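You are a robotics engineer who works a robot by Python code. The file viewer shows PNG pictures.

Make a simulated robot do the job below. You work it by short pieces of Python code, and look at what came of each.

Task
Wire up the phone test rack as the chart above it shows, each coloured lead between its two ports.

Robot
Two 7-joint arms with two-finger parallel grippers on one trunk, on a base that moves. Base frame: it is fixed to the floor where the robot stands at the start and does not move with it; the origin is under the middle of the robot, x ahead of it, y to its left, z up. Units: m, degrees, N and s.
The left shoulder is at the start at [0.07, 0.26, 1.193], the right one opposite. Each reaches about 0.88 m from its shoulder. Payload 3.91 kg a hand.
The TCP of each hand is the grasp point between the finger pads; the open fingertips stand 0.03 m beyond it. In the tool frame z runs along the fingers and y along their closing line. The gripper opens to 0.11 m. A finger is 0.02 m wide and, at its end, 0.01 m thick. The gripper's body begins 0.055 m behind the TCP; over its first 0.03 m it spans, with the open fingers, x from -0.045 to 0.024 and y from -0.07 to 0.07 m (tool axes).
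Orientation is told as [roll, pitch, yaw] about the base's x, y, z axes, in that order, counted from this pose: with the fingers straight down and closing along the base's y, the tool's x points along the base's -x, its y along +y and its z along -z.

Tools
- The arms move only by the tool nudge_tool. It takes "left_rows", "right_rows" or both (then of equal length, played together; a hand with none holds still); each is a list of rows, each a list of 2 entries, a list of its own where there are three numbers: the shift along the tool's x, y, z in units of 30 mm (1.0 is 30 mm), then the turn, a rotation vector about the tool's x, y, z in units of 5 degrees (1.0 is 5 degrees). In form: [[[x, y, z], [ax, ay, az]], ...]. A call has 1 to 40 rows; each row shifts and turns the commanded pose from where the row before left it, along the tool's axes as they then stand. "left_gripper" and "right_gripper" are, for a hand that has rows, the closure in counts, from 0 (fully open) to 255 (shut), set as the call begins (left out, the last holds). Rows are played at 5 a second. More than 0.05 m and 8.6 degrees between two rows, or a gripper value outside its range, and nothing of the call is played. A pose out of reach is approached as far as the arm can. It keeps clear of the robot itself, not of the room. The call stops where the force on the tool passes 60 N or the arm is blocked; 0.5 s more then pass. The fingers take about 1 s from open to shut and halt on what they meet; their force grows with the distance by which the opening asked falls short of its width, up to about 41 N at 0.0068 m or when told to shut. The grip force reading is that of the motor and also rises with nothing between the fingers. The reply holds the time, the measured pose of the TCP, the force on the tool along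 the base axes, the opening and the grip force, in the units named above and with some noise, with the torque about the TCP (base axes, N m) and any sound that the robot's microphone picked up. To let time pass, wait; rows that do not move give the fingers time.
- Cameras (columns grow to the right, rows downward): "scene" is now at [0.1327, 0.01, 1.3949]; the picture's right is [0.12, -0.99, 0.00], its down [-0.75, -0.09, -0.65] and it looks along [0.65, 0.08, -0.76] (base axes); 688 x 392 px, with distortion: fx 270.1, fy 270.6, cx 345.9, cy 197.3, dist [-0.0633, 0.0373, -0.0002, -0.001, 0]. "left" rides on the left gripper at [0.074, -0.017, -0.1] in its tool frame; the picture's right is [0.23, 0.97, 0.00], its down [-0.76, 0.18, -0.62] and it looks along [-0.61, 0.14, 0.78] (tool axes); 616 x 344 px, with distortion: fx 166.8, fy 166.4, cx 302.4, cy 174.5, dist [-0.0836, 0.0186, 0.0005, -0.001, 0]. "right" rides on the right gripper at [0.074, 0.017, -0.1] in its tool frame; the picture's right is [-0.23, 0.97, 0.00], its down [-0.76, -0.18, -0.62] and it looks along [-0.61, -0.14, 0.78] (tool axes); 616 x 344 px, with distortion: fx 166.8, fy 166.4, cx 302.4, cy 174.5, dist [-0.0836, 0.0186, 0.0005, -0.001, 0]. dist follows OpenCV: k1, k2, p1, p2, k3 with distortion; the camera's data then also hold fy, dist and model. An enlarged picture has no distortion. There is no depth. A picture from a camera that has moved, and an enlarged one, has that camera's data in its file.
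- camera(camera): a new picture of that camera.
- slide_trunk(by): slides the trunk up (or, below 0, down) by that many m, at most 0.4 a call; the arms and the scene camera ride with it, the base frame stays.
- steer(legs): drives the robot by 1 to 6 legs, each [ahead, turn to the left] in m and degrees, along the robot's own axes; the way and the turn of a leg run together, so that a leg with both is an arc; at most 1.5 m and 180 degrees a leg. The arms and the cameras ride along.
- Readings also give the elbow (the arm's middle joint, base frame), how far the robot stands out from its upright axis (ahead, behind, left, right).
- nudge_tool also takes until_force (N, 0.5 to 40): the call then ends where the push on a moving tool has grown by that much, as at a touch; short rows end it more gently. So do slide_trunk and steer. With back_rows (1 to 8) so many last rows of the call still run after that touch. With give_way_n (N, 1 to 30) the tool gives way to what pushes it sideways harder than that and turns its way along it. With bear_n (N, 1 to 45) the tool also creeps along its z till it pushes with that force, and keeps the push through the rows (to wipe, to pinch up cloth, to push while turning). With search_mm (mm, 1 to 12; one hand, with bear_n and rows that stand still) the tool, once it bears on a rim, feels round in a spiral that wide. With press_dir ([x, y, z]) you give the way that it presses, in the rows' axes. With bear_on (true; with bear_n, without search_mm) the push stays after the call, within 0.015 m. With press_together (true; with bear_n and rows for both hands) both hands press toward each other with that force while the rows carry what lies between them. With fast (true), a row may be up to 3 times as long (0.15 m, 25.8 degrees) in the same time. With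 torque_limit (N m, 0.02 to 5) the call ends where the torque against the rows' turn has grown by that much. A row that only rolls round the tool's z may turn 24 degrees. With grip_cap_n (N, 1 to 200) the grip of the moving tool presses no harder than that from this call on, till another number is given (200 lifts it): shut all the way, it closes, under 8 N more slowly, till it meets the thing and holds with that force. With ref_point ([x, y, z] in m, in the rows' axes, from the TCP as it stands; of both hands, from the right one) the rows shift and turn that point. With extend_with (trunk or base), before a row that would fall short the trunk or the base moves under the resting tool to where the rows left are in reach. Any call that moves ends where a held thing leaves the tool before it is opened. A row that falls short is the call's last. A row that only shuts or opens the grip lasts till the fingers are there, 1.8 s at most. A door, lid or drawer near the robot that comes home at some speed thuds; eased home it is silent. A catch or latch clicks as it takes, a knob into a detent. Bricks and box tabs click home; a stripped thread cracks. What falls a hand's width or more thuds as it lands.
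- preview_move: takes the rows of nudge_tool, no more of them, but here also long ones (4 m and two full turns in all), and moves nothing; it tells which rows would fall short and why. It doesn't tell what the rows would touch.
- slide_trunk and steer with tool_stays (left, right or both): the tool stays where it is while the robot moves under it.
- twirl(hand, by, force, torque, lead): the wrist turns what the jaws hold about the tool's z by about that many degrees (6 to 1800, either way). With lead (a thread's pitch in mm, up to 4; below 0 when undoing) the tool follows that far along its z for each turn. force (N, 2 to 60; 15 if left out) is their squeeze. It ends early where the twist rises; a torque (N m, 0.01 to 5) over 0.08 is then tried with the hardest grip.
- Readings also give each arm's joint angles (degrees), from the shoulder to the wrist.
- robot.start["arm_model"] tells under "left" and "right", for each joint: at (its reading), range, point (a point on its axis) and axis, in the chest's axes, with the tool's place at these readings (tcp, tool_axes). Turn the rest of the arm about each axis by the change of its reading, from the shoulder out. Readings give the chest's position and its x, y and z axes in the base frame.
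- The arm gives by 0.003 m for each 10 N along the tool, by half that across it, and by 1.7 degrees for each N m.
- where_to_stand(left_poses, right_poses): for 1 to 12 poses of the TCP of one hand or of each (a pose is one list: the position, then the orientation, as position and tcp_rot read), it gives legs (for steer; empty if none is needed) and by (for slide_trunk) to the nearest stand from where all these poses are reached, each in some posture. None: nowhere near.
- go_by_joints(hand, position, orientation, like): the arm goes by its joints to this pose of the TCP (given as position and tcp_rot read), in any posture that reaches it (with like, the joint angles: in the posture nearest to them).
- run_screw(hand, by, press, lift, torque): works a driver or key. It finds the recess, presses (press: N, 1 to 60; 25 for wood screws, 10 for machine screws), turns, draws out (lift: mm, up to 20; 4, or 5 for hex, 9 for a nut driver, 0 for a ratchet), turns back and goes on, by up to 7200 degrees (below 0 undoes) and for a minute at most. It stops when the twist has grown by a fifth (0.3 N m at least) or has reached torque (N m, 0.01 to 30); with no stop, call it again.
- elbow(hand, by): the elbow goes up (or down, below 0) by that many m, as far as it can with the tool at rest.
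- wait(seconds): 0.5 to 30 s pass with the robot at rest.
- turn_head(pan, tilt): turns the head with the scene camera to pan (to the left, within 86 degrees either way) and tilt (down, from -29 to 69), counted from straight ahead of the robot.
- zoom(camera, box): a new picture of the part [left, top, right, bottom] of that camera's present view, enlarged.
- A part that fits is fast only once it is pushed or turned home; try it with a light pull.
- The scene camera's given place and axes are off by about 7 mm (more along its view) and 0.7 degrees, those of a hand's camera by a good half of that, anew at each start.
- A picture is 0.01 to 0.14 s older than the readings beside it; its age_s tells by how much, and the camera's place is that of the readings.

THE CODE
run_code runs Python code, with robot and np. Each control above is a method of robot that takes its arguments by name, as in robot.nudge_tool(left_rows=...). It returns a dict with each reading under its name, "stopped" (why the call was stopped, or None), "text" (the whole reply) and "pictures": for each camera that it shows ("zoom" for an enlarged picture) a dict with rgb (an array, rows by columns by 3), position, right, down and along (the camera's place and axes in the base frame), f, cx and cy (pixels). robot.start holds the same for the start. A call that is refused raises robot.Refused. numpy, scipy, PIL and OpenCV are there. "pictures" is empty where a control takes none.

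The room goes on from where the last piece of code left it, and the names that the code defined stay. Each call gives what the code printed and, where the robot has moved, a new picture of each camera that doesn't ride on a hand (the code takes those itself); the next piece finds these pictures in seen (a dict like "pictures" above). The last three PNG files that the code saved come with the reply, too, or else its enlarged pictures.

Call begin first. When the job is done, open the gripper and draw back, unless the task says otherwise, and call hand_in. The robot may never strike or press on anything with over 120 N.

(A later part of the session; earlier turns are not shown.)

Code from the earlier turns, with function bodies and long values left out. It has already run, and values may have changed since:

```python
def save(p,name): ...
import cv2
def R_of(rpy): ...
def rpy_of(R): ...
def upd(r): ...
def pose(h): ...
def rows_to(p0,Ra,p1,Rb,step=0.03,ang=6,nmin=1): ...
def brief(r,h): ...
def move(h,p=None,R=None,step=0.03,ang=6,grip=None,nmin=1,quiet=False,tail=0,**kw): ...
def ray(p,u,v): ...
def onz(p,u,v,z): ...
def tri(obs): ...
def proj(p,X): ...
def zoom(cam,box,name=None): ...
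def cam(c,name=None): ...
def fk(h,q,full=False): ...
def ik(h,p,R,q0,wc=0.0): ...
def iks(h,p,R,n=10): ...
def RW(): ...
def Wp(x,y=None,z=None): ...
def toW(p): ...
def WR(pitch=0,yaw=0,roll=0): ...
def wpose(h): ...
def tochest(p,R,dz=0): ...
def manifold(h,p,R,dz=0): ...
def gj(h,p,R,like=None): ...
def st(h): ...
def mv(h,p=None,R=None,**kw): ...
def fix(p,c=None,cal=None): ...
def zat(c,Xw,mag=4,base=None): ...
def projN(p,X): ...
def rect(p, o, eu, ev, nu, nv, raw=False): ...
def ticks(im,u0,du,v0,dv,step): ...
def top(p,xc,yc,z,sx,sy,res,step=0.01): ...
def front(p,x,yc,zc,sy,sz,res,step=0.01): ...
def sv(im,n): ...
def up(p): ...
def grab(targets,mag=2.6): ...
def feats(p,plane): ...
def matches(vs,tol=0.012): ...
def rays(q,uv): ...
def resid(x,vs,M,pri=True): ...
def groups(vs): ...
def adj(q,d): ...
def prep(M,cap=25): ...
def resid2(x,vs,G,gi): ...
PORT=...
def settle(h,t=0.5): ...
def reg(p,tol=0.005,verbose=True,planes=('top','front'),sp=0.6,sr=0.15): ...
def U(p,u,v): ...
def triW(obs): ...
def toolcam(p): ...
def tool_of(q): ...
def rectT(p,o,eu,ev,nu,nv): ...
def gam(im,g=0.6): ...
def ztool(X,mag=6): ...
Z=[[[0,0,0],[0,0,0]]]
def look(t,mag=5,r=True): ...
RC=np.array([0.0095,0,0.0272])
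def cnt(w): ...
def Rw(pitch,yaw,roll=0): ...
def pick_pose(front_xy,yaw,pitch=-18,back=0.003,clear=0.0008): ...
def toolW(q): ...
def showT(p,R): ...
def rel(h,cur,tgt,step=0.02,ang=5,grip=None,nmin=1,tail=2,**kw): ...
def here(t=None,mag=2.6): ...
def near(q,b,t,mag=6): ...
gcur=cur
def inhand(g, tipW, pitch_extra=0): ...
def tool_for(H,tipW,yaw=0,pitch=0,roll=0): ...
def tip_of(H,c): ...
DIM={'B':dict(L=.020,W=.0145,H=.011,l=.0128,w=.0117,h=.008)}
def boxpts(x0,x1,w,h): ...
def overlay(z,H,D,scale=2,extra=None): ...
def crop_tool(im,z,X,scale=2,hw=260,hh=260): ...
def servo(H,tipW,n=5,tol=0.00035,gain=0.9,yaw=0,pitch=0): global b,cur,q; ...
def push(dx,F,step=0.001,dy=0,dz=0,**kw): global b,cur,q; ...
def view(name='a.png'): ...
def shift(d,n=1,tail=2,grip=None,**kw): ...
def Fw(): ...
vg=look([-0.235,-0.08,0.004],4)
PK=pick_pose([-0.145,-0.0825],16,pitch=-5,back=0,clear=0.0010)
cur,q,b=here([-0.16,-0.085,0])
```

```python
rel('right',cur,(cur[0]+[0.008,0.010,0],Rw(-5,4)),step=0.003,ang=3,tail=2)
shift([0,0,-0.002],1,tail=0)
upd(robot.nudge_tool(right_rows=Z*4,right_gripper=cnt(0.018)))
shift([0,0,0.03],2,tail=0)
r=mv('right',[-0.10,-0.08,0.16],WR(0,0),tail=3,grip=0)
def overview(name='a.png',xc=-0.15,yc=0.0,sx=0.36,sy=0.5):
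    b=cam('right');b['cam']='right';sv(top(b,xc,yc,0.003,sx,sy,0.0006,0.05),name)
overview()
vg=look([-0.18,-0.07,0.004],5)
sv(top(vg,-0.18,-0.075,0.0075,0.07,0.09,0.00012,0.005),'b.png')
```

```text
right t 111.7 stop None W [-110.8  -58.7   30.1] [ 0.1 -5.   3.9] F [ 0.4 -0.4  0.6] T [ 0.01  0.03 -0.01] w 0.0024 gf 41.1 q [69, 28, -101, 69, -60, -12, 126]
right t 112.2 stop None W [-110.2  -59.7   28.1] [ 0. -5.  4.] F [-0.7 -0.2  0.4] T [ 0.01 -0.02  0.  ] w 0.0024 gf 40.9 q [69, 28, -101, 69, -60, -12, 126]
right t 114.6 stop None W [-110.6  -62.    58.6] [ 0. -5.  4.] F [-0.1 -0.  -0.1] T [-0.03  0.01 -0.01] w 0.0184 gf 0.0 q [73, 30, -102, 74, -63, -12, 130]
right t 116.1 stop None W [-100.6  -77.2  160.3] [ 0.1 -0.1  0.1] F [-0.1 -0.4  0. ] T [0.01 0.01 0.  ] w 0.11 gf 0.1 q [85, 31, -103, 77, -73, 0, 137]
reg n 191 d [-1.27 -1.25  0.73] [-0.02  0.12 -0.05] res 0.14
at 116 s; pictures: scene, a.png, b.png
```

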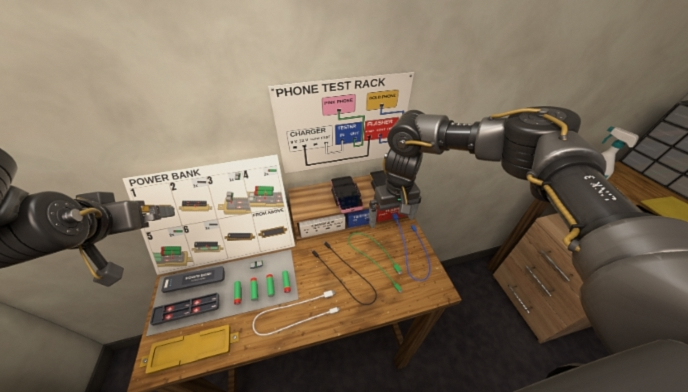

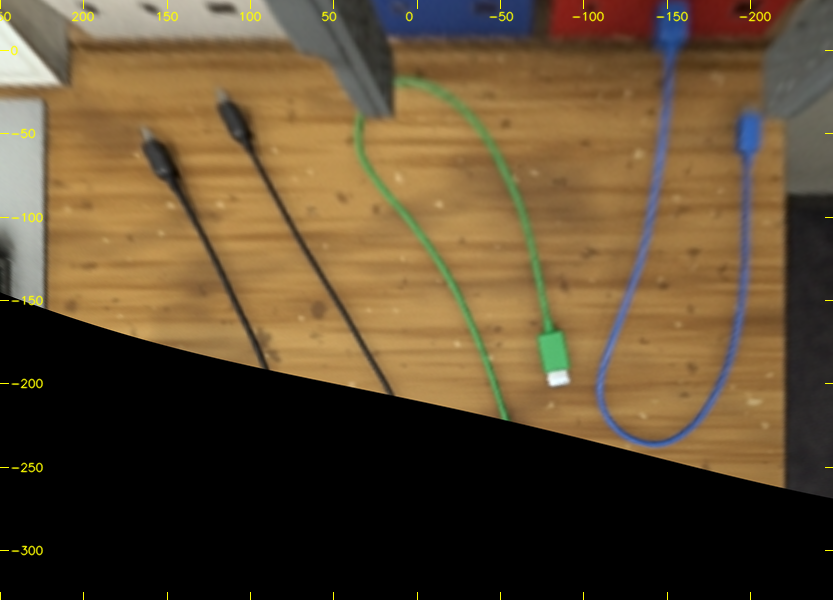

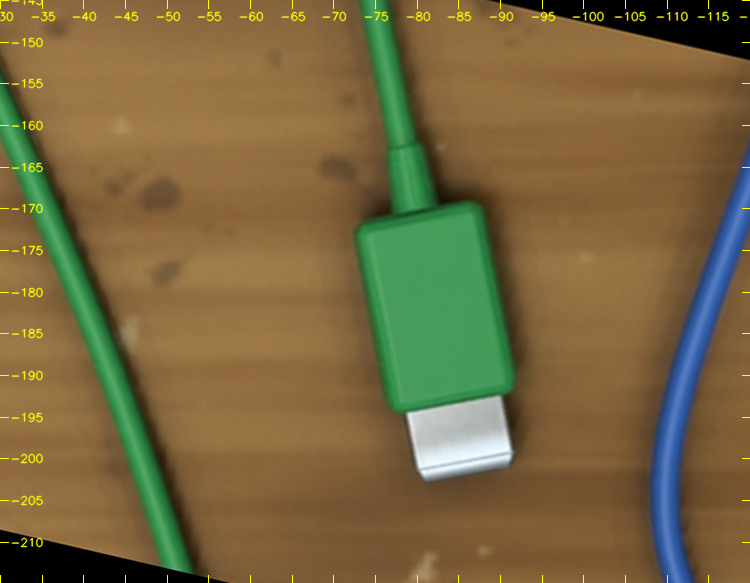

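```python
def path_rows(cur,poses,step=0.03,ang=7):
    rows=[];p,R=cur
    for p1,R1 in poses:
        rows+=rows_to(p,R,np.array(p1),R1,step,ang);p,R=np.array(p1),R1
    return rows
def curW(h='right'):
    p,R=pose(h);return toW(p),RW().T@R
def play(rows,h='right',grip=None,**kw):
    for i in range(0,len(rows),40):
        a={h+'_rows':rows[i:i+40]}
        if grip is not None: a[h+'_gripper']=int(grip)
        r=upd(robot.nudge_tool(**a,**kw));st(h)
        if r['stopped'] or 'out of reach' in r['text']: break
    return r
def preview(cur,poses,h='right'):
    rows=path_rows(cur,poses,step=0.1,ang=25)
    print(robot.preview_move(**{h+'_rows':rows})['text'])
PK=pick_pose([-0.1936,-0.0844],190,back=0.0035,clear=0.0012);showT(*PK)
poses=[([-0.15,-0.08,0.12],Rw(0,90)),([-0.16,-0.08,0.10],Rw(-10,170)),(PK[0]+[0,0,0.04],PK[1]),PK]
preview(curW(),poses)
```

```text
tool W [-172.04  -80.6    30.  ] [   0.  -18. -170.]
every row is in reach
at 116 s; pictures: scene
```

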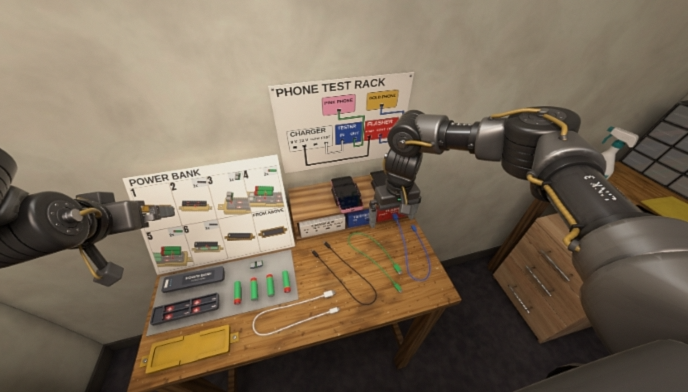

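```python
r=play(path_rows(curW(),poses[:3])+Z*3,grip=cnt(0.06))
cur,q,b=here([-0.17,-0.08,0])
v=near(q,b,[-0.185,-0.083,0.004])
sv(np.vstack([up(q)]),'a.png')
sv(np.vstack([np.hstack([top(vv,-0.183,-0.082,zz,0.05,0.04,0.0001,0.005) for vv in (vg,v)]) for zz in (0.008,0.0063)]),'b.png')
```

```text
right t 122.6 stop None W [-172.3  -81.8   69.4] [   0.   -17.8 -170. ] F [0.3 0.6 0.3] T [ 0.04 -0.01  0.02] w 0.0601 gf 0.1 q [84, 22, -128, 71, -64, 19, -49]
reg n 68 d [-0.34 -0.31  0.7 ] [ 0.05  0.11 -0.  ] res 0.14
  tool W [-170.74  -82.45   70.01] [   0.08  -17.93 -170.04]
at 123 s; pictures: scene, a.png, b.png
```

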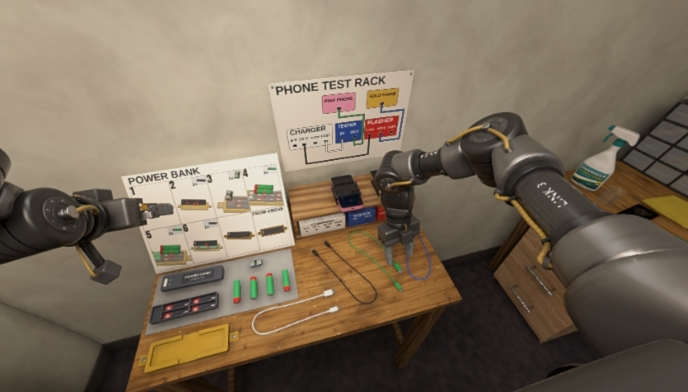

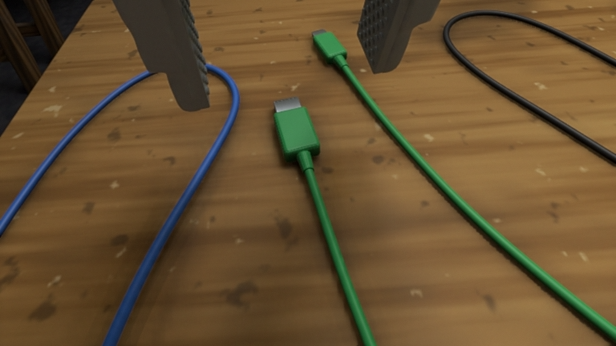

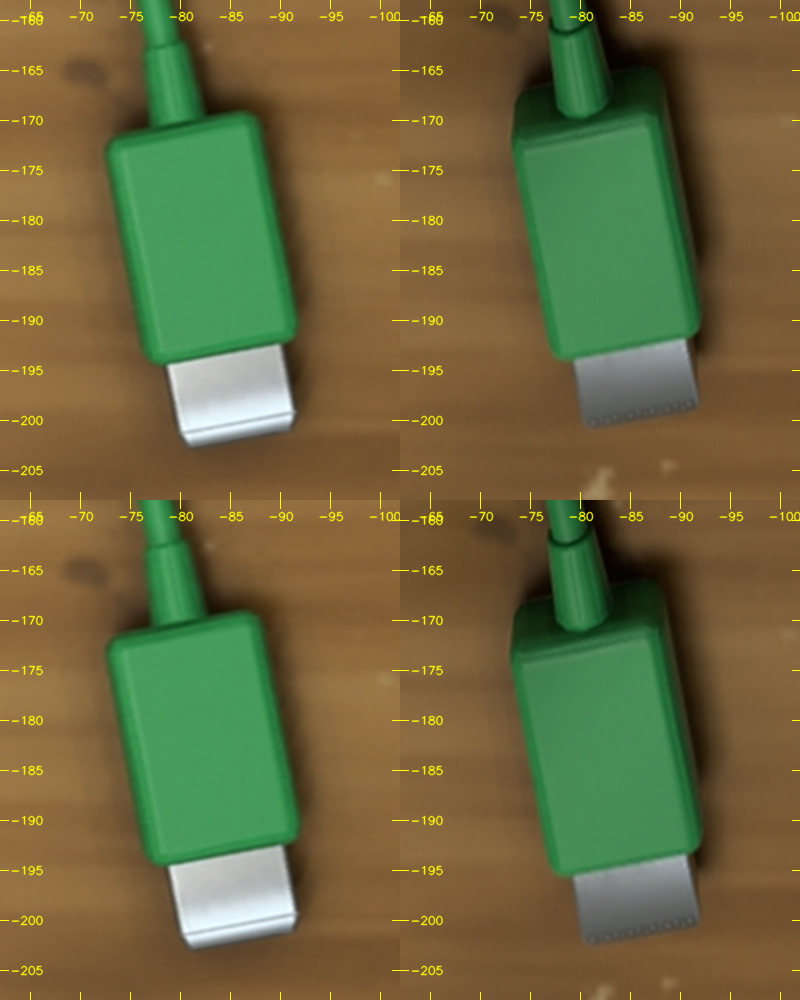

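```python
DIM['A']=dict(L=.0237,W=.016,H=.008,l=.0085,w=.012,h=.0045)
DIM['C']=dict(L=.0218,W=.012,H=.0065,l=.0066,w=.0083,h=.0026)
def descend(PK,w):
    global cur,q,b
    tgt=PK[0]+PK[1]@RC;tgt[2]=0
    rel('right',cur,(PK[0]+[0,0,0.013],PK[1]),step=0.008,tail=4,grip=cnt(w))
    cur,q,b=here(tgt)
    rel('right',cur,(PK[0]+[0,0,0.003],PK[1]),step=0.002,tail=2,until_force=3)
    cur,q,b=here(tgt)
    for i in range(3):
        rel('right',cur,PK,step=0.001,tail=2,until_force=3)
        cur,q,b=here(tgt);e=(cur[0]-PK[0])*1000;print('   err',e.round(2),'corner z',((cur[0]+cur[1]@RC)[2]*1000).round(2))
        if abs(e[2])<0.6 and np.abs(e[:2]).max()<1.0: break
def close():
    global cur,q,b,gcur
    upd(robot.nudge_tool(right_rows=Z*6,right_gripper=255));st('right')
    tgt=cur[0]+cur[1]@RC;tgt[2]=0
    cur,q,b=here(tgt);gcur=cur
descend(PK,0.026)
D=DIM['A'];H=inhand(cur,[-0.202,-0.086,0.004]);z=view()
```

```text
right t 124.3 stop None W [-173.9  -82.7   42. ] [   0.1  -17.8 -170. ] F [-0.6 -0.3 -0.6] T [0.04 0.01 0.01] w 0.0264 gf 0.1 q [81, 20, -129, 67, -62, 19, -50]
reg n 40 d [-0.19 -0.61 -0.17] [-0.03  0.02  0.  ] res 0.12
  tool W [-172.77  -81.43   42.73] [   0.12  -17.83 -170.02]
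right t 125.9 stop None W [-172.1  -80.1   33.2] [   0.   -17.8 -170. ] F [ 0.9 -0.7  0.4] T [ 0.02 -0.03 -0.01] w 0.0264 gf 0.1 q [77, 20, -124, 62, -65, 17, -54]
reg n 35 d [-0.08 -0.43  0.3 ] [-0.04  0.05  0.05] res 0.12
  tool W [-171.46  -80.9    33.88] [   0.11  -17.86 -170.02]
right t 127.3 stop None W [-172.3  -79.7   28.4] [  -0.1  -18.3 -170. ] F [-0.2 -0.2 -0.5] T [0.   0.   0.01] w 0.0264 gf 0.2 q [77, 19, -124, 60, -65, 18, -55]
reg n 28 d [ 0.39 -1.48 -0.59] [-0.13 -0.04  0.04] res 0.19
  tool W [-172.01  -79.95   29.77] [  -0.02  -18.24 -169.92]
   err [ 0.03  0.65 -0.23] corner z 0.96
at 127 s; pictures: scene, a.png
```

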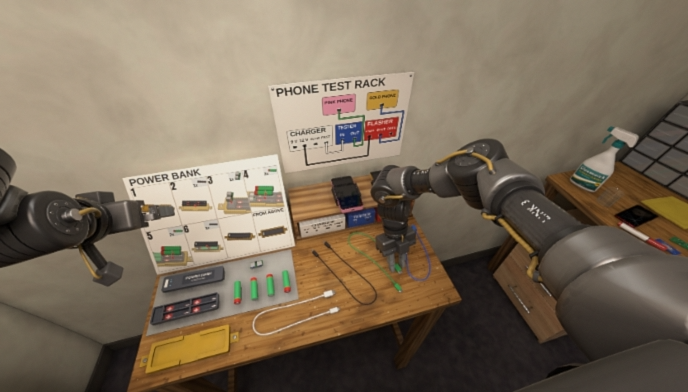

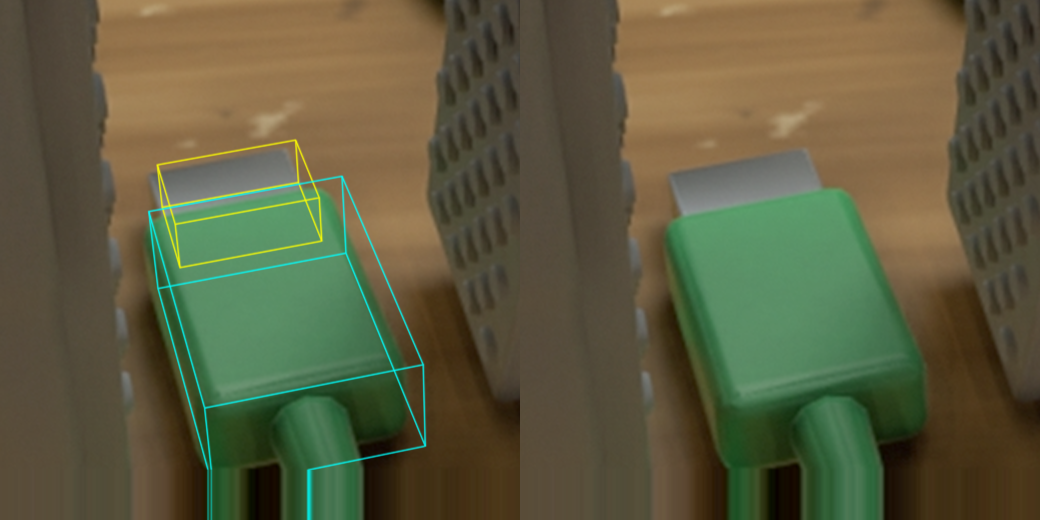

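```python
def view(name='a.png',prev=None):
    mid=H[0]-H[1][:,0]*0.014
    z=near(q,b,cur[0]+cur[1]@mid)
    raw=np.ascontiguousarray(cv2.resize(gam(z['rgb'],0.75),None,fx=2,fy=2,interpolation=cv2.INTER_CUBIC)[::-1,::-1])
    ims=[crop_tool(overlay(z,H,D),z,mid),crop_tool(raw,z,mid)]
    if prev is not None: ims=[crop_tool(overlay(prev,H,D),prev,mid)]+ims
    sv(np.hstack(ims),name);return z
close()
H=inhand(gcur,[-0.202,-0.086,0.004]);print(H);zg=view()
rel('right',cur,(cur[0]+[-0.01,0.01,0.06],cur[1]),step=0.01,tail=2)
cur,q,b=here([-0.17,-0.08,0]);z=view('a.png',zg)
zs=zoom('scene',[310,190,460,310],'b.png')
```

```text
right t 129.1 stop None W [-172.   -79.6   28.2] [  -0.2  -18.3 -170. ] F [-1.   0.3  0.3] T [0.03 0.01 0.  ] w 0.0146 gf 40.8 q [77, 19, -124, 60, -65, 18, -55]
reg n 32 d [ 0.54 -1.62 -0.58] [-0.13 -0.05  0.03] res 0.15
  tool W [-171.69  -79.9    29.57] [  -0.03  -18.24 -169.92]
(array([-0.0214,  0.    ,  0.034 ]), array([[-0.9498,  0.    , -0.3129],
       [-0.    ,  1.    , -0.    ],
       [ 0.3129,  0.    , -0.9498]]))
right t 131.0 stop None W [-182.1  -69.8   88.1] [  -0.1  -18.3 -170. ] F [ 0.5 -0.7 -0.6] T [ 0.    0.02 -0.01] w 0.0146 gf 40.5 q [83, 24, -120, 74, -70, 15, -49]
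reg n 56 d [ 0.64  0.47 -0.36] [ 0.05 -0.1  -0.07] res 0.13
  tool W [-181.97  -70.01   89.82] [  -0.2   -18.16 -170.05]
at 131 s; pictures: scene, a.png, b.png
```

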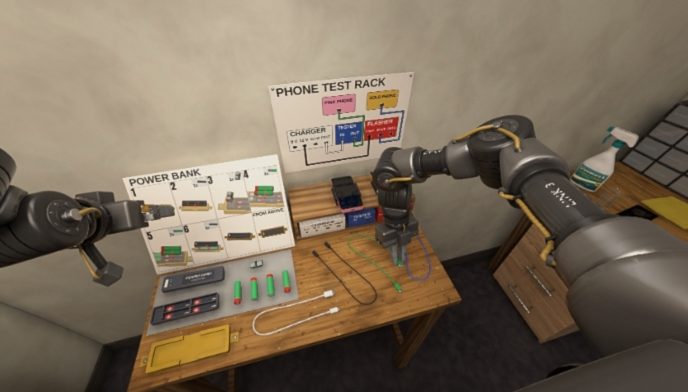

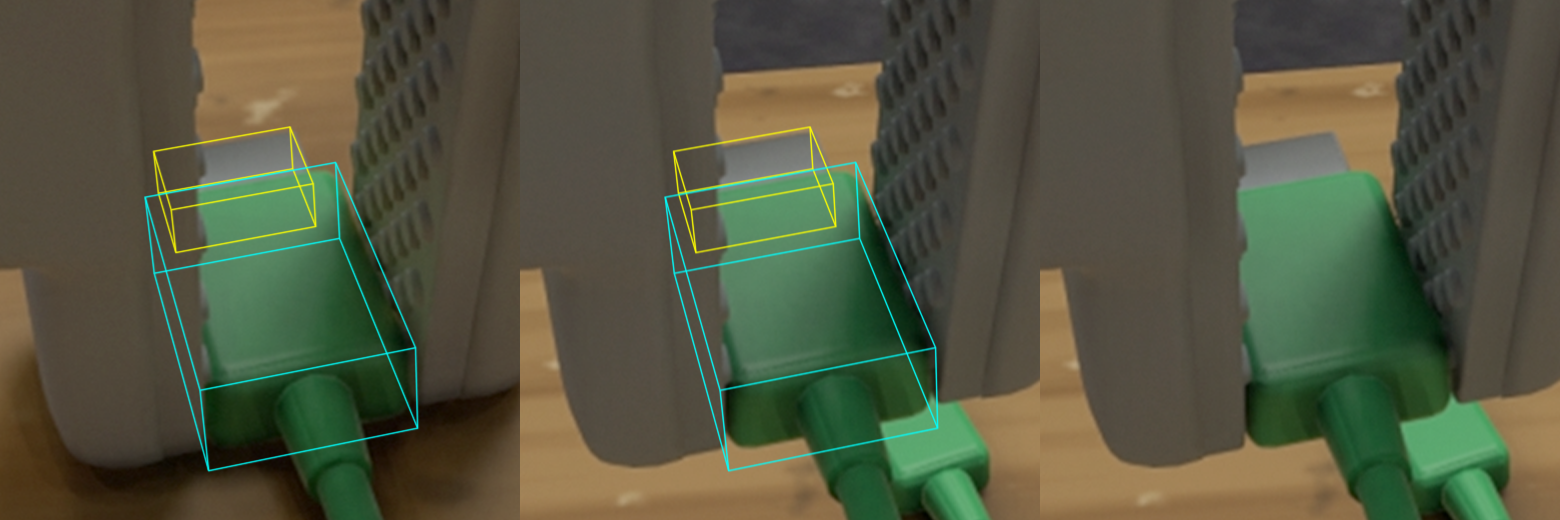

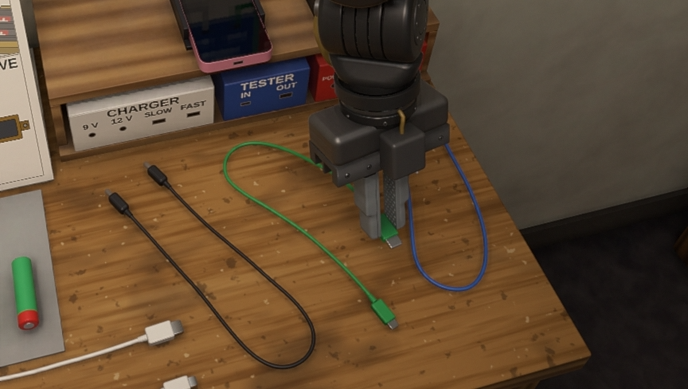

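```python
r=play(path_rows(cur,[([-0.21,-0.02,0.11],Rw(-18,100))],ang=6)+Z)
a=zoom('scene',[310,190,460,310])
r=play(path_rows(curW(),[([-0.18,0.0,0.11],Rw(-18,20))],ang=6)+Z)
c=zoom('scene',[310,190,460,310])
sv(np.vstack([a['rgb'],c['rgb']]),'a.png')
```

```text
right t 134.6 stop None W [-210.8  -18.9  107.8] [  0.1 -18.1 100. ] F [-0.4 -0.   0.1] T [0. 0. 0.] w 0.0146 gf 40.8 q [71, 42, -94, 99, -62, -4, 44]
right t 137.8 stop None W [-179.2   -0.4  110.2] [ -0.1 -18.1  20. ] F [-0.1 -0.3  0.4] T [-0.01  0.04  0.01] w 0.0146 gf 40.8 q [66, 37, -89, 106, -68, -34, 131]
at 138 s; pictures: scene, a.png
```

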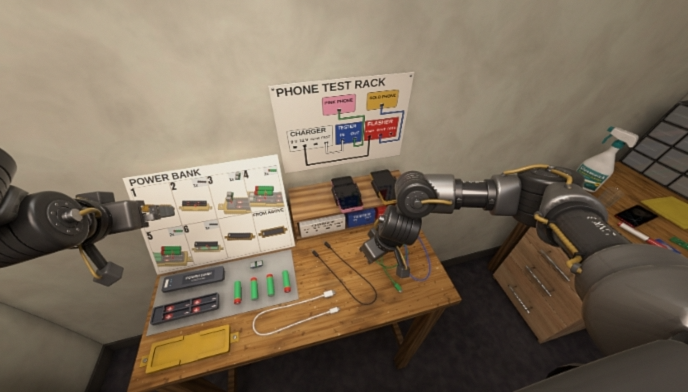

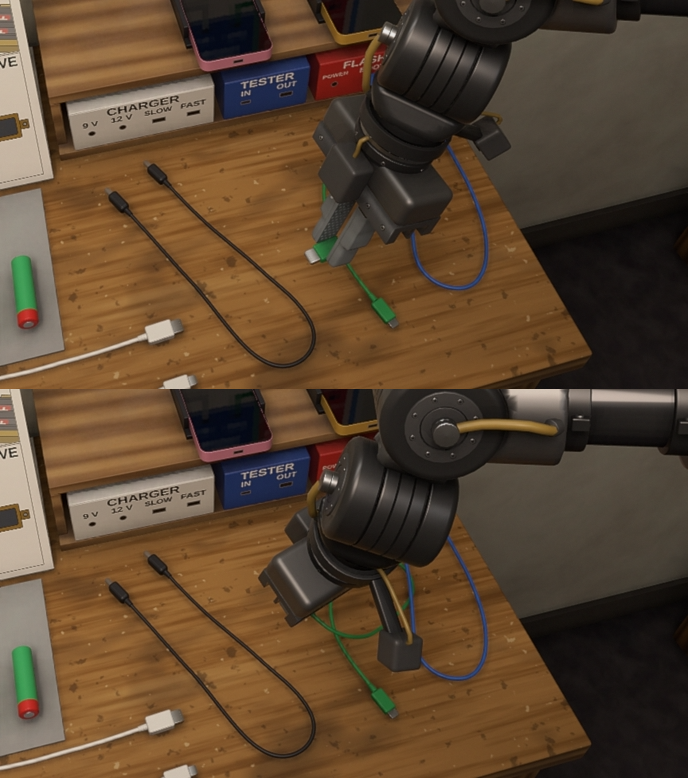

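```python
def approach(port,via=()):
    global cur,q,b
    T=tool_for(H,np.array(PORT[port])+[-0.02,0,0.0])
    r=play(path_rows(curW(),list(via)+[T],step=0.015,ang=5)+Z*2)
    cur,q,b=here();print('   TIP',(tip_of(H,cur)*1000).round(2))
approach('OUT',[([-0.11,-0.035,0.085],Rw(-18,0))])
servo(H,np.array(PORT['OUT'])+[-0.004,0,0])
z=view('a.png',zg);zs=zoom('scene',[310,190,460,310],'b.png')
```

```text
right t 140.5 stop None W [-51.7 -44.   62.3] [ -0.1 -18.3   0.1] F [-0.6 -0.3  0.3] T [-0.03  0.04  0.01] w 0.0146 gf 41.0 q [66, 28, -88, 70, -58, -27, 123]
reg n 255 d [-0.4  -0.87  0.06] [-0.    0.01  0.01] res 0.1
  tool W [-50.94 -43.22  62.6 ] [ -0.1  -18.21   0.1 ]
   TIP [-20.05 -43.23  37.02]
right t 141.8 stop None W [-35.6 -44.1  59.6] [ -0.1 -18.3   0.1] F [ 1.5  0.3 -0.2] T [ 0.01 -0.02 -0.02] w 0.0146 gf 41.2 q [67, 26, -88, 64, -56, -25, 120]
reg n 206 d [-0.3  -0.8  -0.08] [ 0.01 -0.03 -0.01] res 0.1
  tool W [-35.25 -43.62  61.16] [ -0.09 -18.27   0.11]
   TIP err [-0.33  0.58 -0.19]
right t 142.5 stop None W [-34.1 -43.7  61.7] [ -0.1 -18.3   0.1] F [ 0.3  0.7 -0.4] T [ 0.   -0.01 -0.01] w 0.0146 gf 40.6 q [67, 26, -88, 64, -57, -25, 120]
reg n 223 d [-0.1   0.8  -0.09] [ 0.08 -0.03 -0.01] res 0.12
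  tool W [-34.31 -44.21  62.03] [ -0.06 -18.2    0.11]
   TIP err [0.58 0.01 0.64]
right t 143.2 stop None W [-34.  -43.6  61.7] [ -0.1 -18.3   0.1] F [-0.3  0.5  0.7] T [ 0.03 -0.01 -0.02] w 0.0146 gf 41.0 q [67, 26, -88, 64, -56, -25, 120]
reg n 229 d [-0.16  0.85 -0.1 ] [ 0.09 -0.07 -0.  ] res 0.13
  tool W [-34.3  -44.16  62.01] [ -0.06 -18.25   0.11]
   TIP err [0.61 0.06 0.65]
right t 143.9 stop None W [-34.4 -44.5  59.4] [ -0.1 -18.3   0.1] F [ 0.5  0.2 -0.2] T [ 0.02 -0.03  0.  ] w 0.0146 gf 41.2 q [67, 27, -88, 64, -56, -25, 120]
reg n 231 d [-0.14 -0.6  -0.46] [ 0.05  0.03 -0.04] res 0.1
  tool W [-35.39 -44.95  60.71] [ -0.08 -18.28   0.08]
   TIP err [-0.47 -0.76 -0.64]
right t 144.6 stop None W [-35.3 -43.4  61.1] [ -0.1 -18.3   0.1] F [ 0.   0.2 -0.9] T [ 0.01 -0.06  0.  ] w 0.0146 gf 40.9 q [67, 26, -88, 64, -56, -25, 120]
reg n 229 d [-1.18 -0.33 -0.26] [ 0.07  0.05 -0.03] res 0.11
  tool W [-34.85 -43.71  61.65] [ -0.08 -18.2    0.09]
   TIP err [0.04 0.49 0.26]
at 145 s; pictures: scene, a.png, b.png
```

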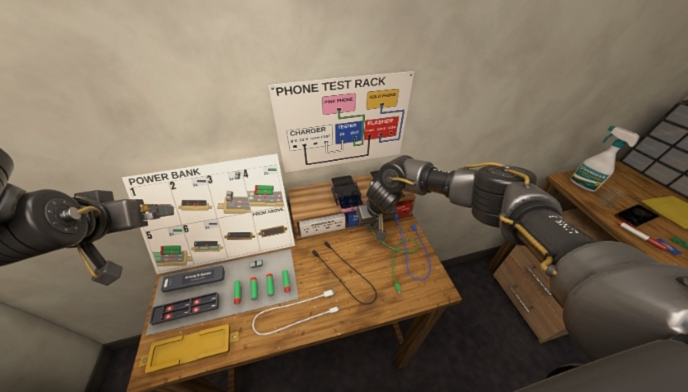

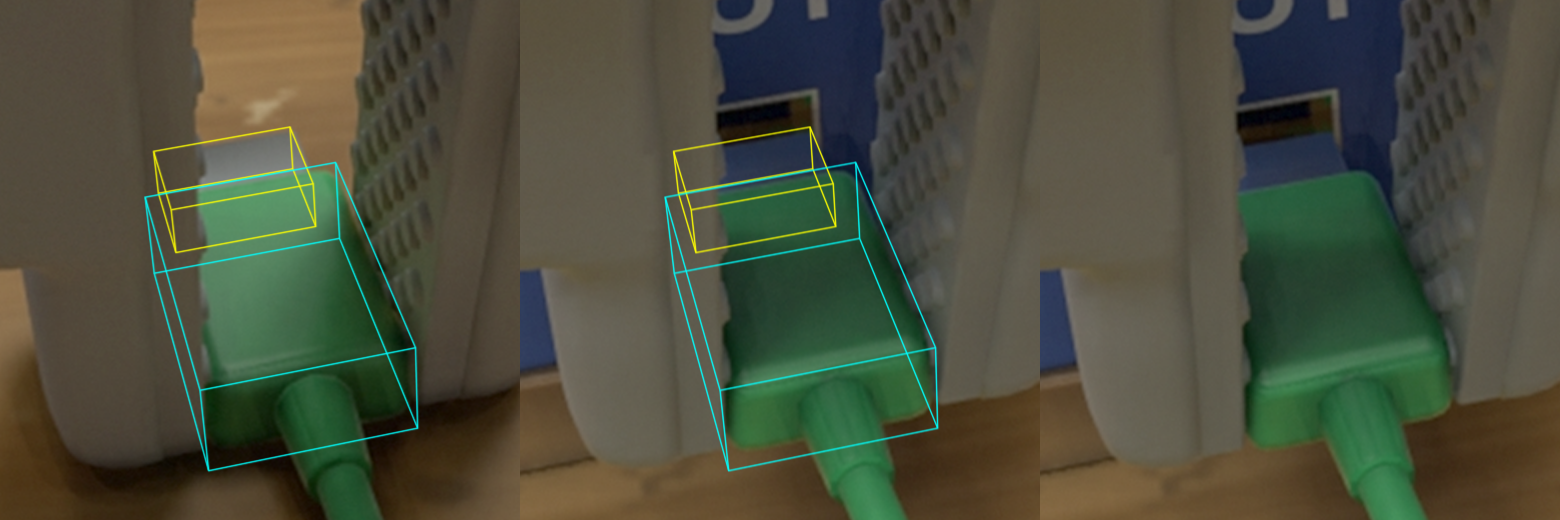

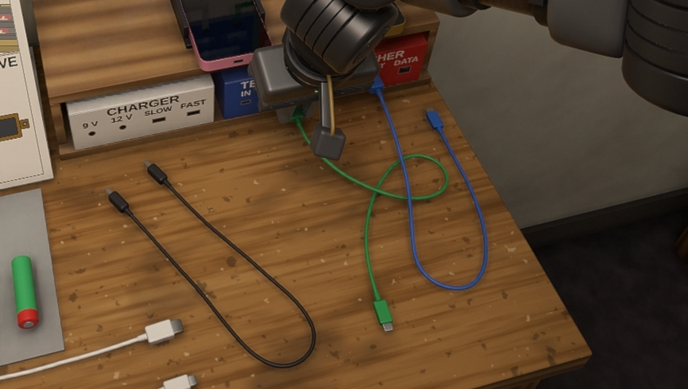

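```python
r=push(0.010,6,dy=-0.0003);z=view()
```

```text
right t 147.0 stop None W [-29.2 -44.7  59.8] [ -0.1 -17.9   0.1] F [-5.9  0.4  0.4] T [ 0.03  0.15 -0.01] w 0.0146 gf 41.1 q [67, 25, -88, 61, -56, -23, 119]
reg n 203 d [-0.13  0.08 -0.26] [0.01 0.03 0.04] res 0.11
  tool W [-28.33 -44.25  61.66] [ -0.09 -17.97   0.19]
   TIP [  2.46 -44.2   35.94]
at 147 s; pictures: scene, a.png
```

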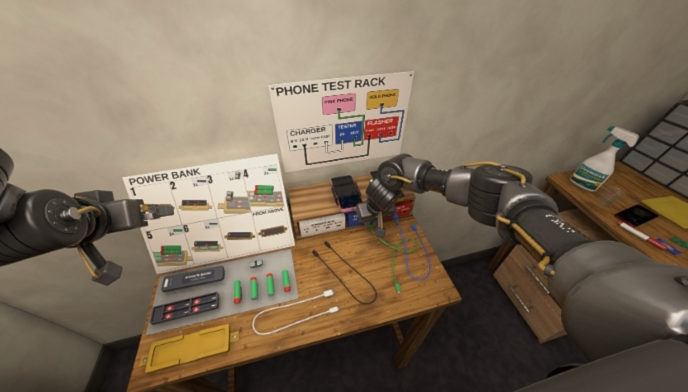

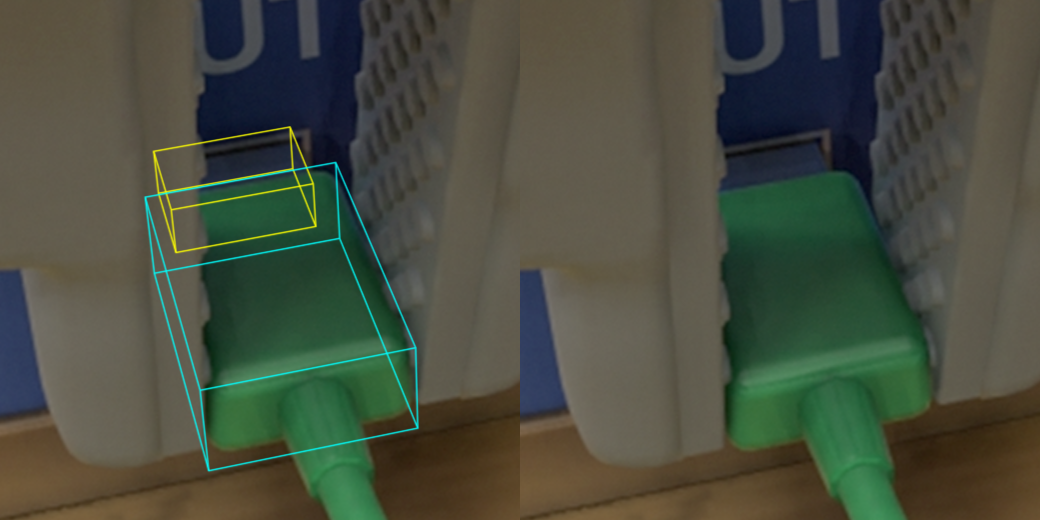

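```python
r=push(0.012,14,step=0.0007);z=view()
```

```text
right t 150.9 stop None W [-22.1 -44.   60.3] [ -0.2 -17.3   0.1] F [-16.8   1.2   2.6] T [ 0.02  0.4  -0.04] w 0.0147 gf 40.9 q [68, 24, -88, 57, -57, -22, 117]
   >> heard: snap
reg n 180 d [ 0.62 -0.96 -0.47] [ 0.14 -0.01 -0.05] res 0.15
  tool W [-22.11 -44.14  61.93] [ -0.18 -17.21   0.19]
   TIP [  8.33 -44.14  35.81]
at 151 s; pictures: scene, a.png
```

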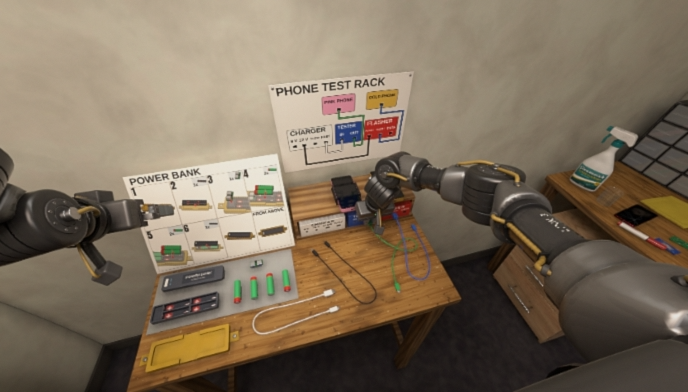

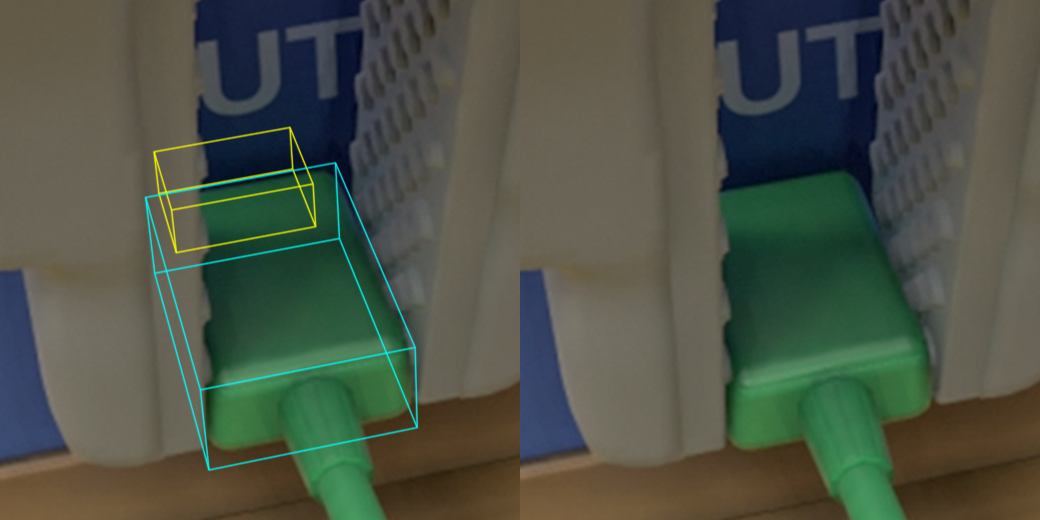

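```python
def release(wopen,up_=(-0.02,0,0.03)):
    global cur,q,b
    for i in range(5):
        f=Fw()[0]
        if f>0.3: break
        shift([max(-0.0045,min(-0.0007,(f-1)/3500)),0,0],2,tail=3)
    cur,q,b=here();print('   TIP after pull',(tip_of(H,cur)*1000).round(2))
    upd(robot.nudge_tool(right_rows=Z*5,right_gripper=cnt(wopen)));st('right')
    shift([-0.004,0,0.012],2,tail=0)
    shift(list(up_),3,tail=1)
release(0.026)
r=mv('right',[-0.06,0.02,0.17],WR(0),tail=3,grip=0)
overview()
r=mv('right',[-0.02,0.12,0.17],WR(5),tail=3,grip=0)
v1=look([-0.055,0.13,0.004],6)
r=mv('right',[-0.085,0.10,0.07],WR(-18,15),tail=3)
v2=look([-0.055,0.13,0.004],5)
sv(np.vstack([np.hstack([top(v,-0.055,0.13,zz,0.07,0.08,0.00014,0.005) for v in (v1,v2)]) for zz in (0.0045,)]),'b.png');sv(up(v2),'c.png')
```

```text
right t 151.9 stop None W [-22.3 -43.9  60.2] [ -0.2 -17.6   0.2] F [-11.5  -0.1   2.1] T [ 0.03  0.26 -0.03] w 0.0147 gf 40.8 q [67, 24, -88, 58, -57, -22, 117]
right t 153.0 stop None W [-22.6 -44.   59.9] [ -0.  -18.2   0.1] F [-3.2  0.7  0.1] T [0.   0.09 0.  ] w 0.0147 gf 41.3 q [67, 25, -88, 59, -56, -23, 118]
right t 154.1 stop None W [-22.7 -43.9  59.9] [ -0.2 -18.4   0.1] F [-0.3  0.4  0.4] T [ 0.04  0.04 -0.05] w 0.0147 gf 41.5 q [67, 25, -88, 60, -56, -23, 118]
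right t 155.2 stop None W [-22.7 -43.9  59.8] [ -0.2 -18.4   0.1] F [ 0.4 -0.1 -0.8] T [-0.01  0.01 -0.04] w 0.0147 gf 41.0 q [67, 25, -88, 60, -56, -23, 118]
reg n 170 d [0.46 0.15 0.93] [ 0.06 -0.05 -0.1 ] res 0.12
  tool W [-22.71 -44.08  61.44] [ -0.05 -18.37   0.04]
   TIP after pull [  8.26 -44.09  35.94]
right t 156.6 stop None W [-23.1 -44.2  60.5] [ -0.2 -18.4   0.1] F [-0.3 -0.3 -0.3] T [-0.   -0.02  0.04] w 0.0255 gf 0.0 q [67, 25, -88, 60, -56, -23, 118]
right t 157.4 stop None W [-27.6 -44.   71.8] [ -0.2 -18.4   0.1] F [0.2 0.2 1.1] T [-0.   -0.02 -0.03] w 0.0255 gf 0.0 q [68, 26, -87, 63, -58, -24, 120]
right t 158.4 stop None W [-48.6 -43.9 103.2] [ -0.1 -18.4   0.1] F [ 0.1  0.7 -0.9] T [-0.01  0.02  0.02] w 0.0255 gf 0.1 q [70, 30, -86, 74, -63, -27, 127]
right t 160.0 stop None W [-59.2  18.7 168.9] [-0.1  0.2  0. ] F [-0.8 -0.1  0.8] T [-0.01  0.02 -0.03] w 0.1101 gf 0.1 q [82, 15, -95, 57, -80, -3, 133]
right t 161.3 stop None W [-21.5 117.2 172.9] [ 0.4  4.9 -0.1] F [ 0.5 -1.1  0. ] T [-0.01 -0.01  0.02] w 0.1101 gf 0.0 q [87, -14, -146, 24, -60, 51, 143]
   >> right hand out of reach, approached as far as the arm can: row 4 (row 4: joint 3 at its end (1 is at the shoulder); short by 0.005 m and 0.0 degrees)
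reg n 202 d [-0.91  0.46  0.74] [-0.06  0.19 -0.11] res 0.1
right t 163.2 stop None W [-85.4 100.   67. ] [ -0.1 -18.1  14.9] F [0.8 0.2 1. ] T [ 0.02 -0.02 -0.02] w 0.1101 gf 0.0 q [81, 12, -121, 77, -46, -16, 142]
reg n 197 d [-0.38 -0.74  0.29] [-0.05 -0.04  0.02] res 0.11
at 163 s; pictures: scene, a.png, b.png, c.png
```

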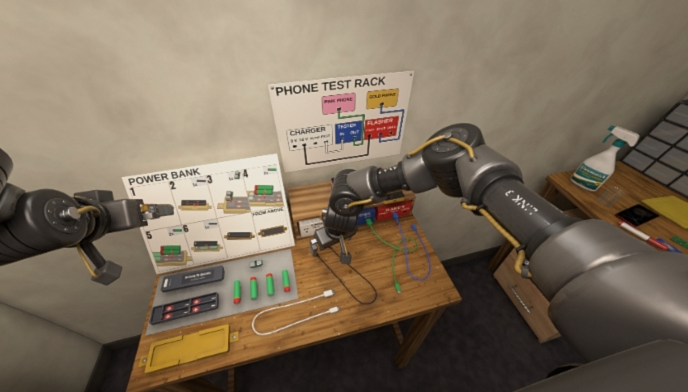

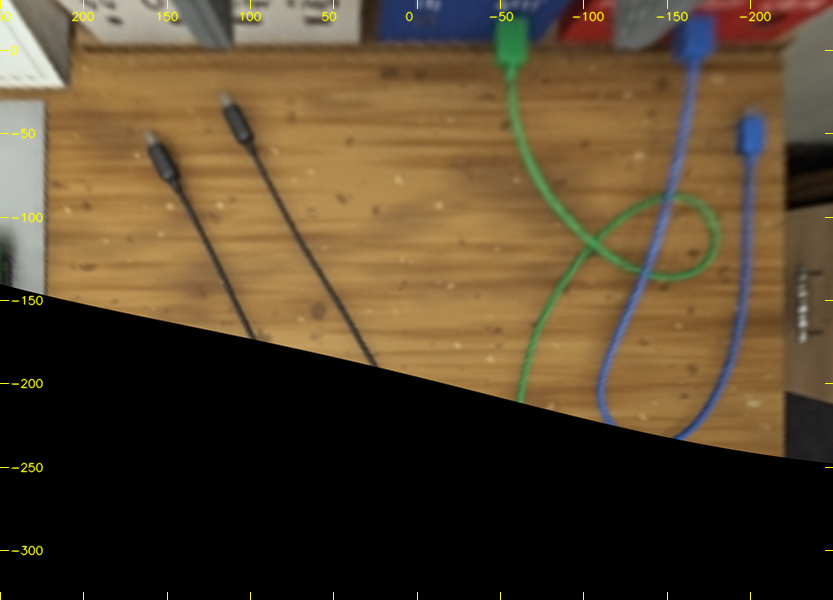

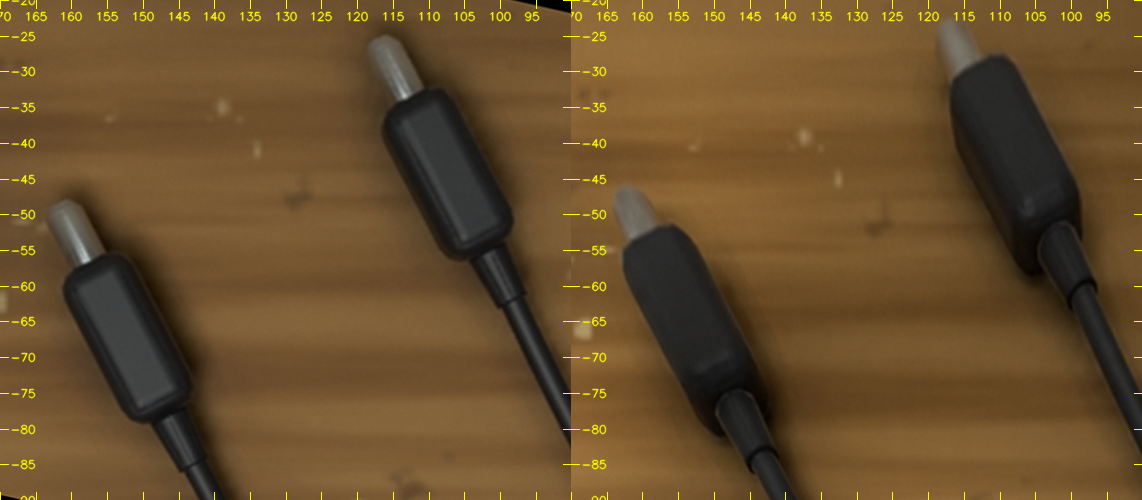

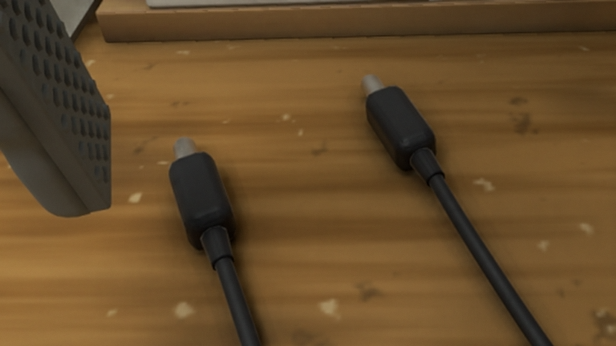

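```python
DIM['K']=dict(L=.0237,W=.0095,H=.0095,l=.0095,w=.0055,h=.0055)
PK=pick_pose([-0.0340,0.1123],25,pitch=-25,back=0.004,clear=0.0012);showT(*PK)
cur=toolW(v2)
rel('right',cur,(PK[0]+[-0.012,-0.005,0.03],PK[1]),grip=cnt(0.022),tail=4)
cur,q,b=here()
zs=zoom('scene',[280,180,400,270],'b.png')
descend(PK,0.022)
D=DIM['K'];H=inhand(cur,[-0.0253,0.1163,0.0048]);z=view()
```

```text
tool W [-56.67 101.73  29.87] [ -0. -25.  25.]
right t 164.7 stop None W [-68.3  98.   60. ] [ -0.3 -25.   25.1] F [-0.3  0.4  0.6] T [-0.04  0.02  0.01] w 0.0224 gf 0.0 q [80, 15, -123, 78, -34, -18, 127]
reg n 113 d [ 0.17  0.12 -0.35] [ 0.03 -0.    0.02] res 0.1
  tool W [-68.91  97.26  59.94] [ -0.27 -25.01  25.16]
right t 166.2 stop None W [-56.3 101.1  41.4] [  0.2 -25.4  24.9] F [ 0.   0.2 -0.1] T [-0.    0.01 -0.01] w 0.0224 gf 0.1 q [78, 12, -125, 71, -31, -15, 126]
reg n 78 d [ 0.95 -0.77 -0.24] [ 0.02 -0.08  0.05] res 0.17
  tool W [-56.55 102.35  42.78] [  0.27 -25.26  24.93]
right t 167.8 stop None W [-58.1 102.5  31.8] [ -0.2 -24.9  25. ] F [ 0.2 -0.2 -0.2] T [ 0.01  0.   -0.01] w 0.0224 gf 0.1 q [77, 12, -125, 69, -30, -15, 125]
reg n 53 d [ 0.8  -1.31 -0.88] [0.11 0.02 0.04] res 0.22
  tool W [-56.85 101.87  32.66] [ -0.24 -24.83  25.05]
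right t 169.0 stop None W [-56.3 102.2  28.6] [ -0.2 -25.   25.1] F [0.9 0.2 0.4] T [ 0.02 -0.03  0.02] w 0.0224 gf 0.0 q [76, 11, -125, 68, -30, -15, 124]
reg n 47 d [0.23 0.55 0.04] [ 0.13 -0.    0.09] res 0.15
  tool W [-55.83 101.61  29.96] [ -0.18 -24.99  25.12]
   err [ 0.84 -0.12  0.09] corner z 1.29
at 169 s; pictures: scene, b.png, a.png
```

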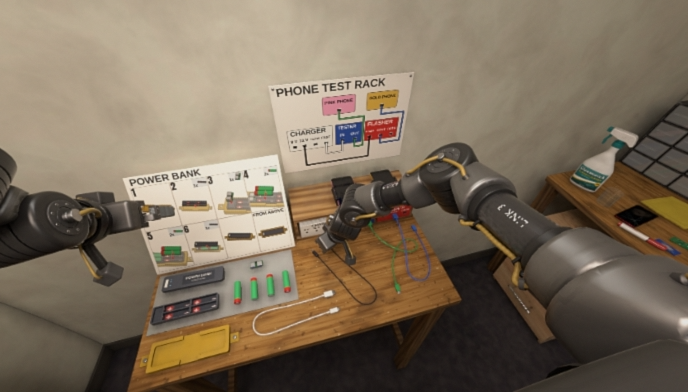

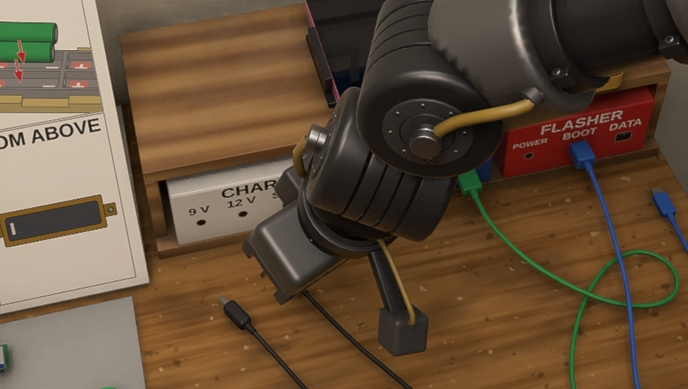

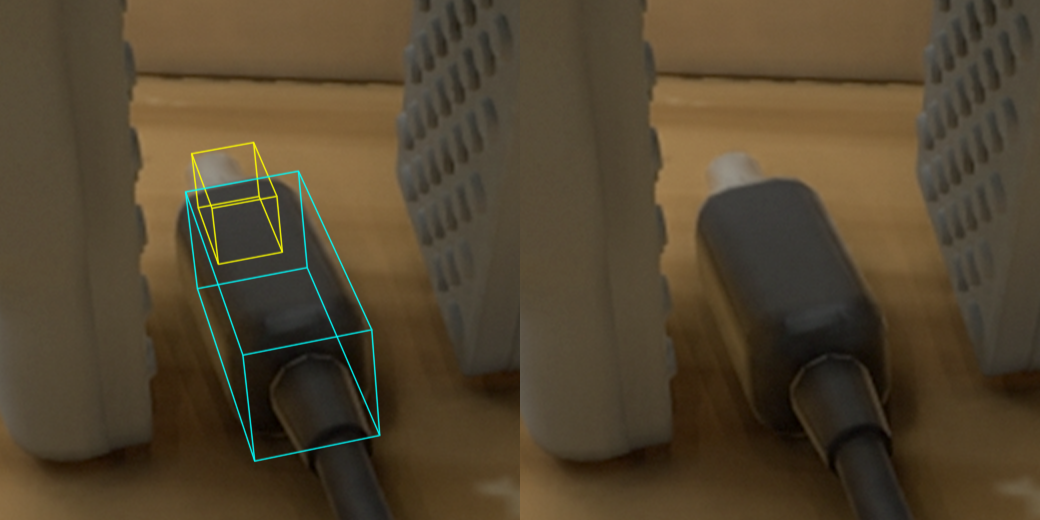

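```python
close()
H=inhand(gcur,[-0.0253,0.1163,0.0048]);print(H);zg=view()
r=play(path_rows(cur,[(cur[0]+[-0.012,-0.005,0.03],cur[1]),([-0.085,0.07,0.12],Rw(-25,15)),([-0.085,-0.099,0.12],Rw(-25,0))],step=0.015,ang=5)+Z)
a=zoom('scene',[310,190,460,310],'c.png')
approach('POWER',[([-0.065,-0.099,0.085],Rw(-25,0))])
servo(H,np.array(PORT['POWER'])+[-0.004,0,0],tol=0.0005)
z=view('a.png',zg);zs=zoom('scene',[310,190,460,310],'b.png')
```

```text
right t 170.8 stop None W [-56.3 102.1  28.4] [  0.2 -25.3  25. ] F [ 0.1  0.3 -0.3] T [ 0.01  0.03 -0.01] w 0.0099 gf 40.9 q [76, 12, -125, 69, -30, -15, 124]
reg n 52 d [ 0.79 -0.75 -0.53] [-0.05  0.05  0.07] res 0.13
  tool W [-55.75 101.52  29.83] [  0.23 -25.28  24.9 ]
(array([-0.0199,  0.    ,  0.0371]), array([[-0.9042, -0.    , -0.427 ],
       [-0.    ,  1.    ,  0.    ],
       [ 0.427 ,  0.    , -0.9042]]))
right t 175.5 stop None W [-84.4 -98.9 121.7] [ -0.1 -24.6   0.4] F [-1.   0.5  0.3] T [-0.04  0.02  0.04] w 0.0096 gf 41.1 q [86, 39, -118, 93, -43, -24, 140]
right t 177.2 stop None W [ -54.1 -100.    58.7] [ -0.2 -25.4   0. ] F [ 0.   0.5 -0.1] T [-0.01  0.02 -0.01] w 0.0096 gf 41.3 q [78, 34, -119, 78, -35, -21, 133]
reg n 185 d [ 0.87 -0.18  0.07] [ 0.02 -0.05 -0.08] res 0.11
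  tool W [-53.55 -99.79  59.95] [ -0.33 -25.47  -0.04]
   TIP [ -19.62 -100.03   35.04]
right t 178.5 stop None W [-37.  -99.7  60.1] [ -0.3 -25.4   0. ] F [-1.   0.3  0.2] T [ 0.   -0.04  0.01] w 0.0096 gf 41.0 q [78, 32, -119, 74, -35, -19, 132]
reg n 176 d [ 0.37 -0.16 -0.23] [ 0.1  -0.01 -0.05] res 0.09
  tool W [-37.17 -99.18  61.24] [ -0.34 -25.37  -0.08]
   TIP err [ 0.72 -0.35  0.47]
at 179 s; pictures: scene, c.png, a.png, b.png
```

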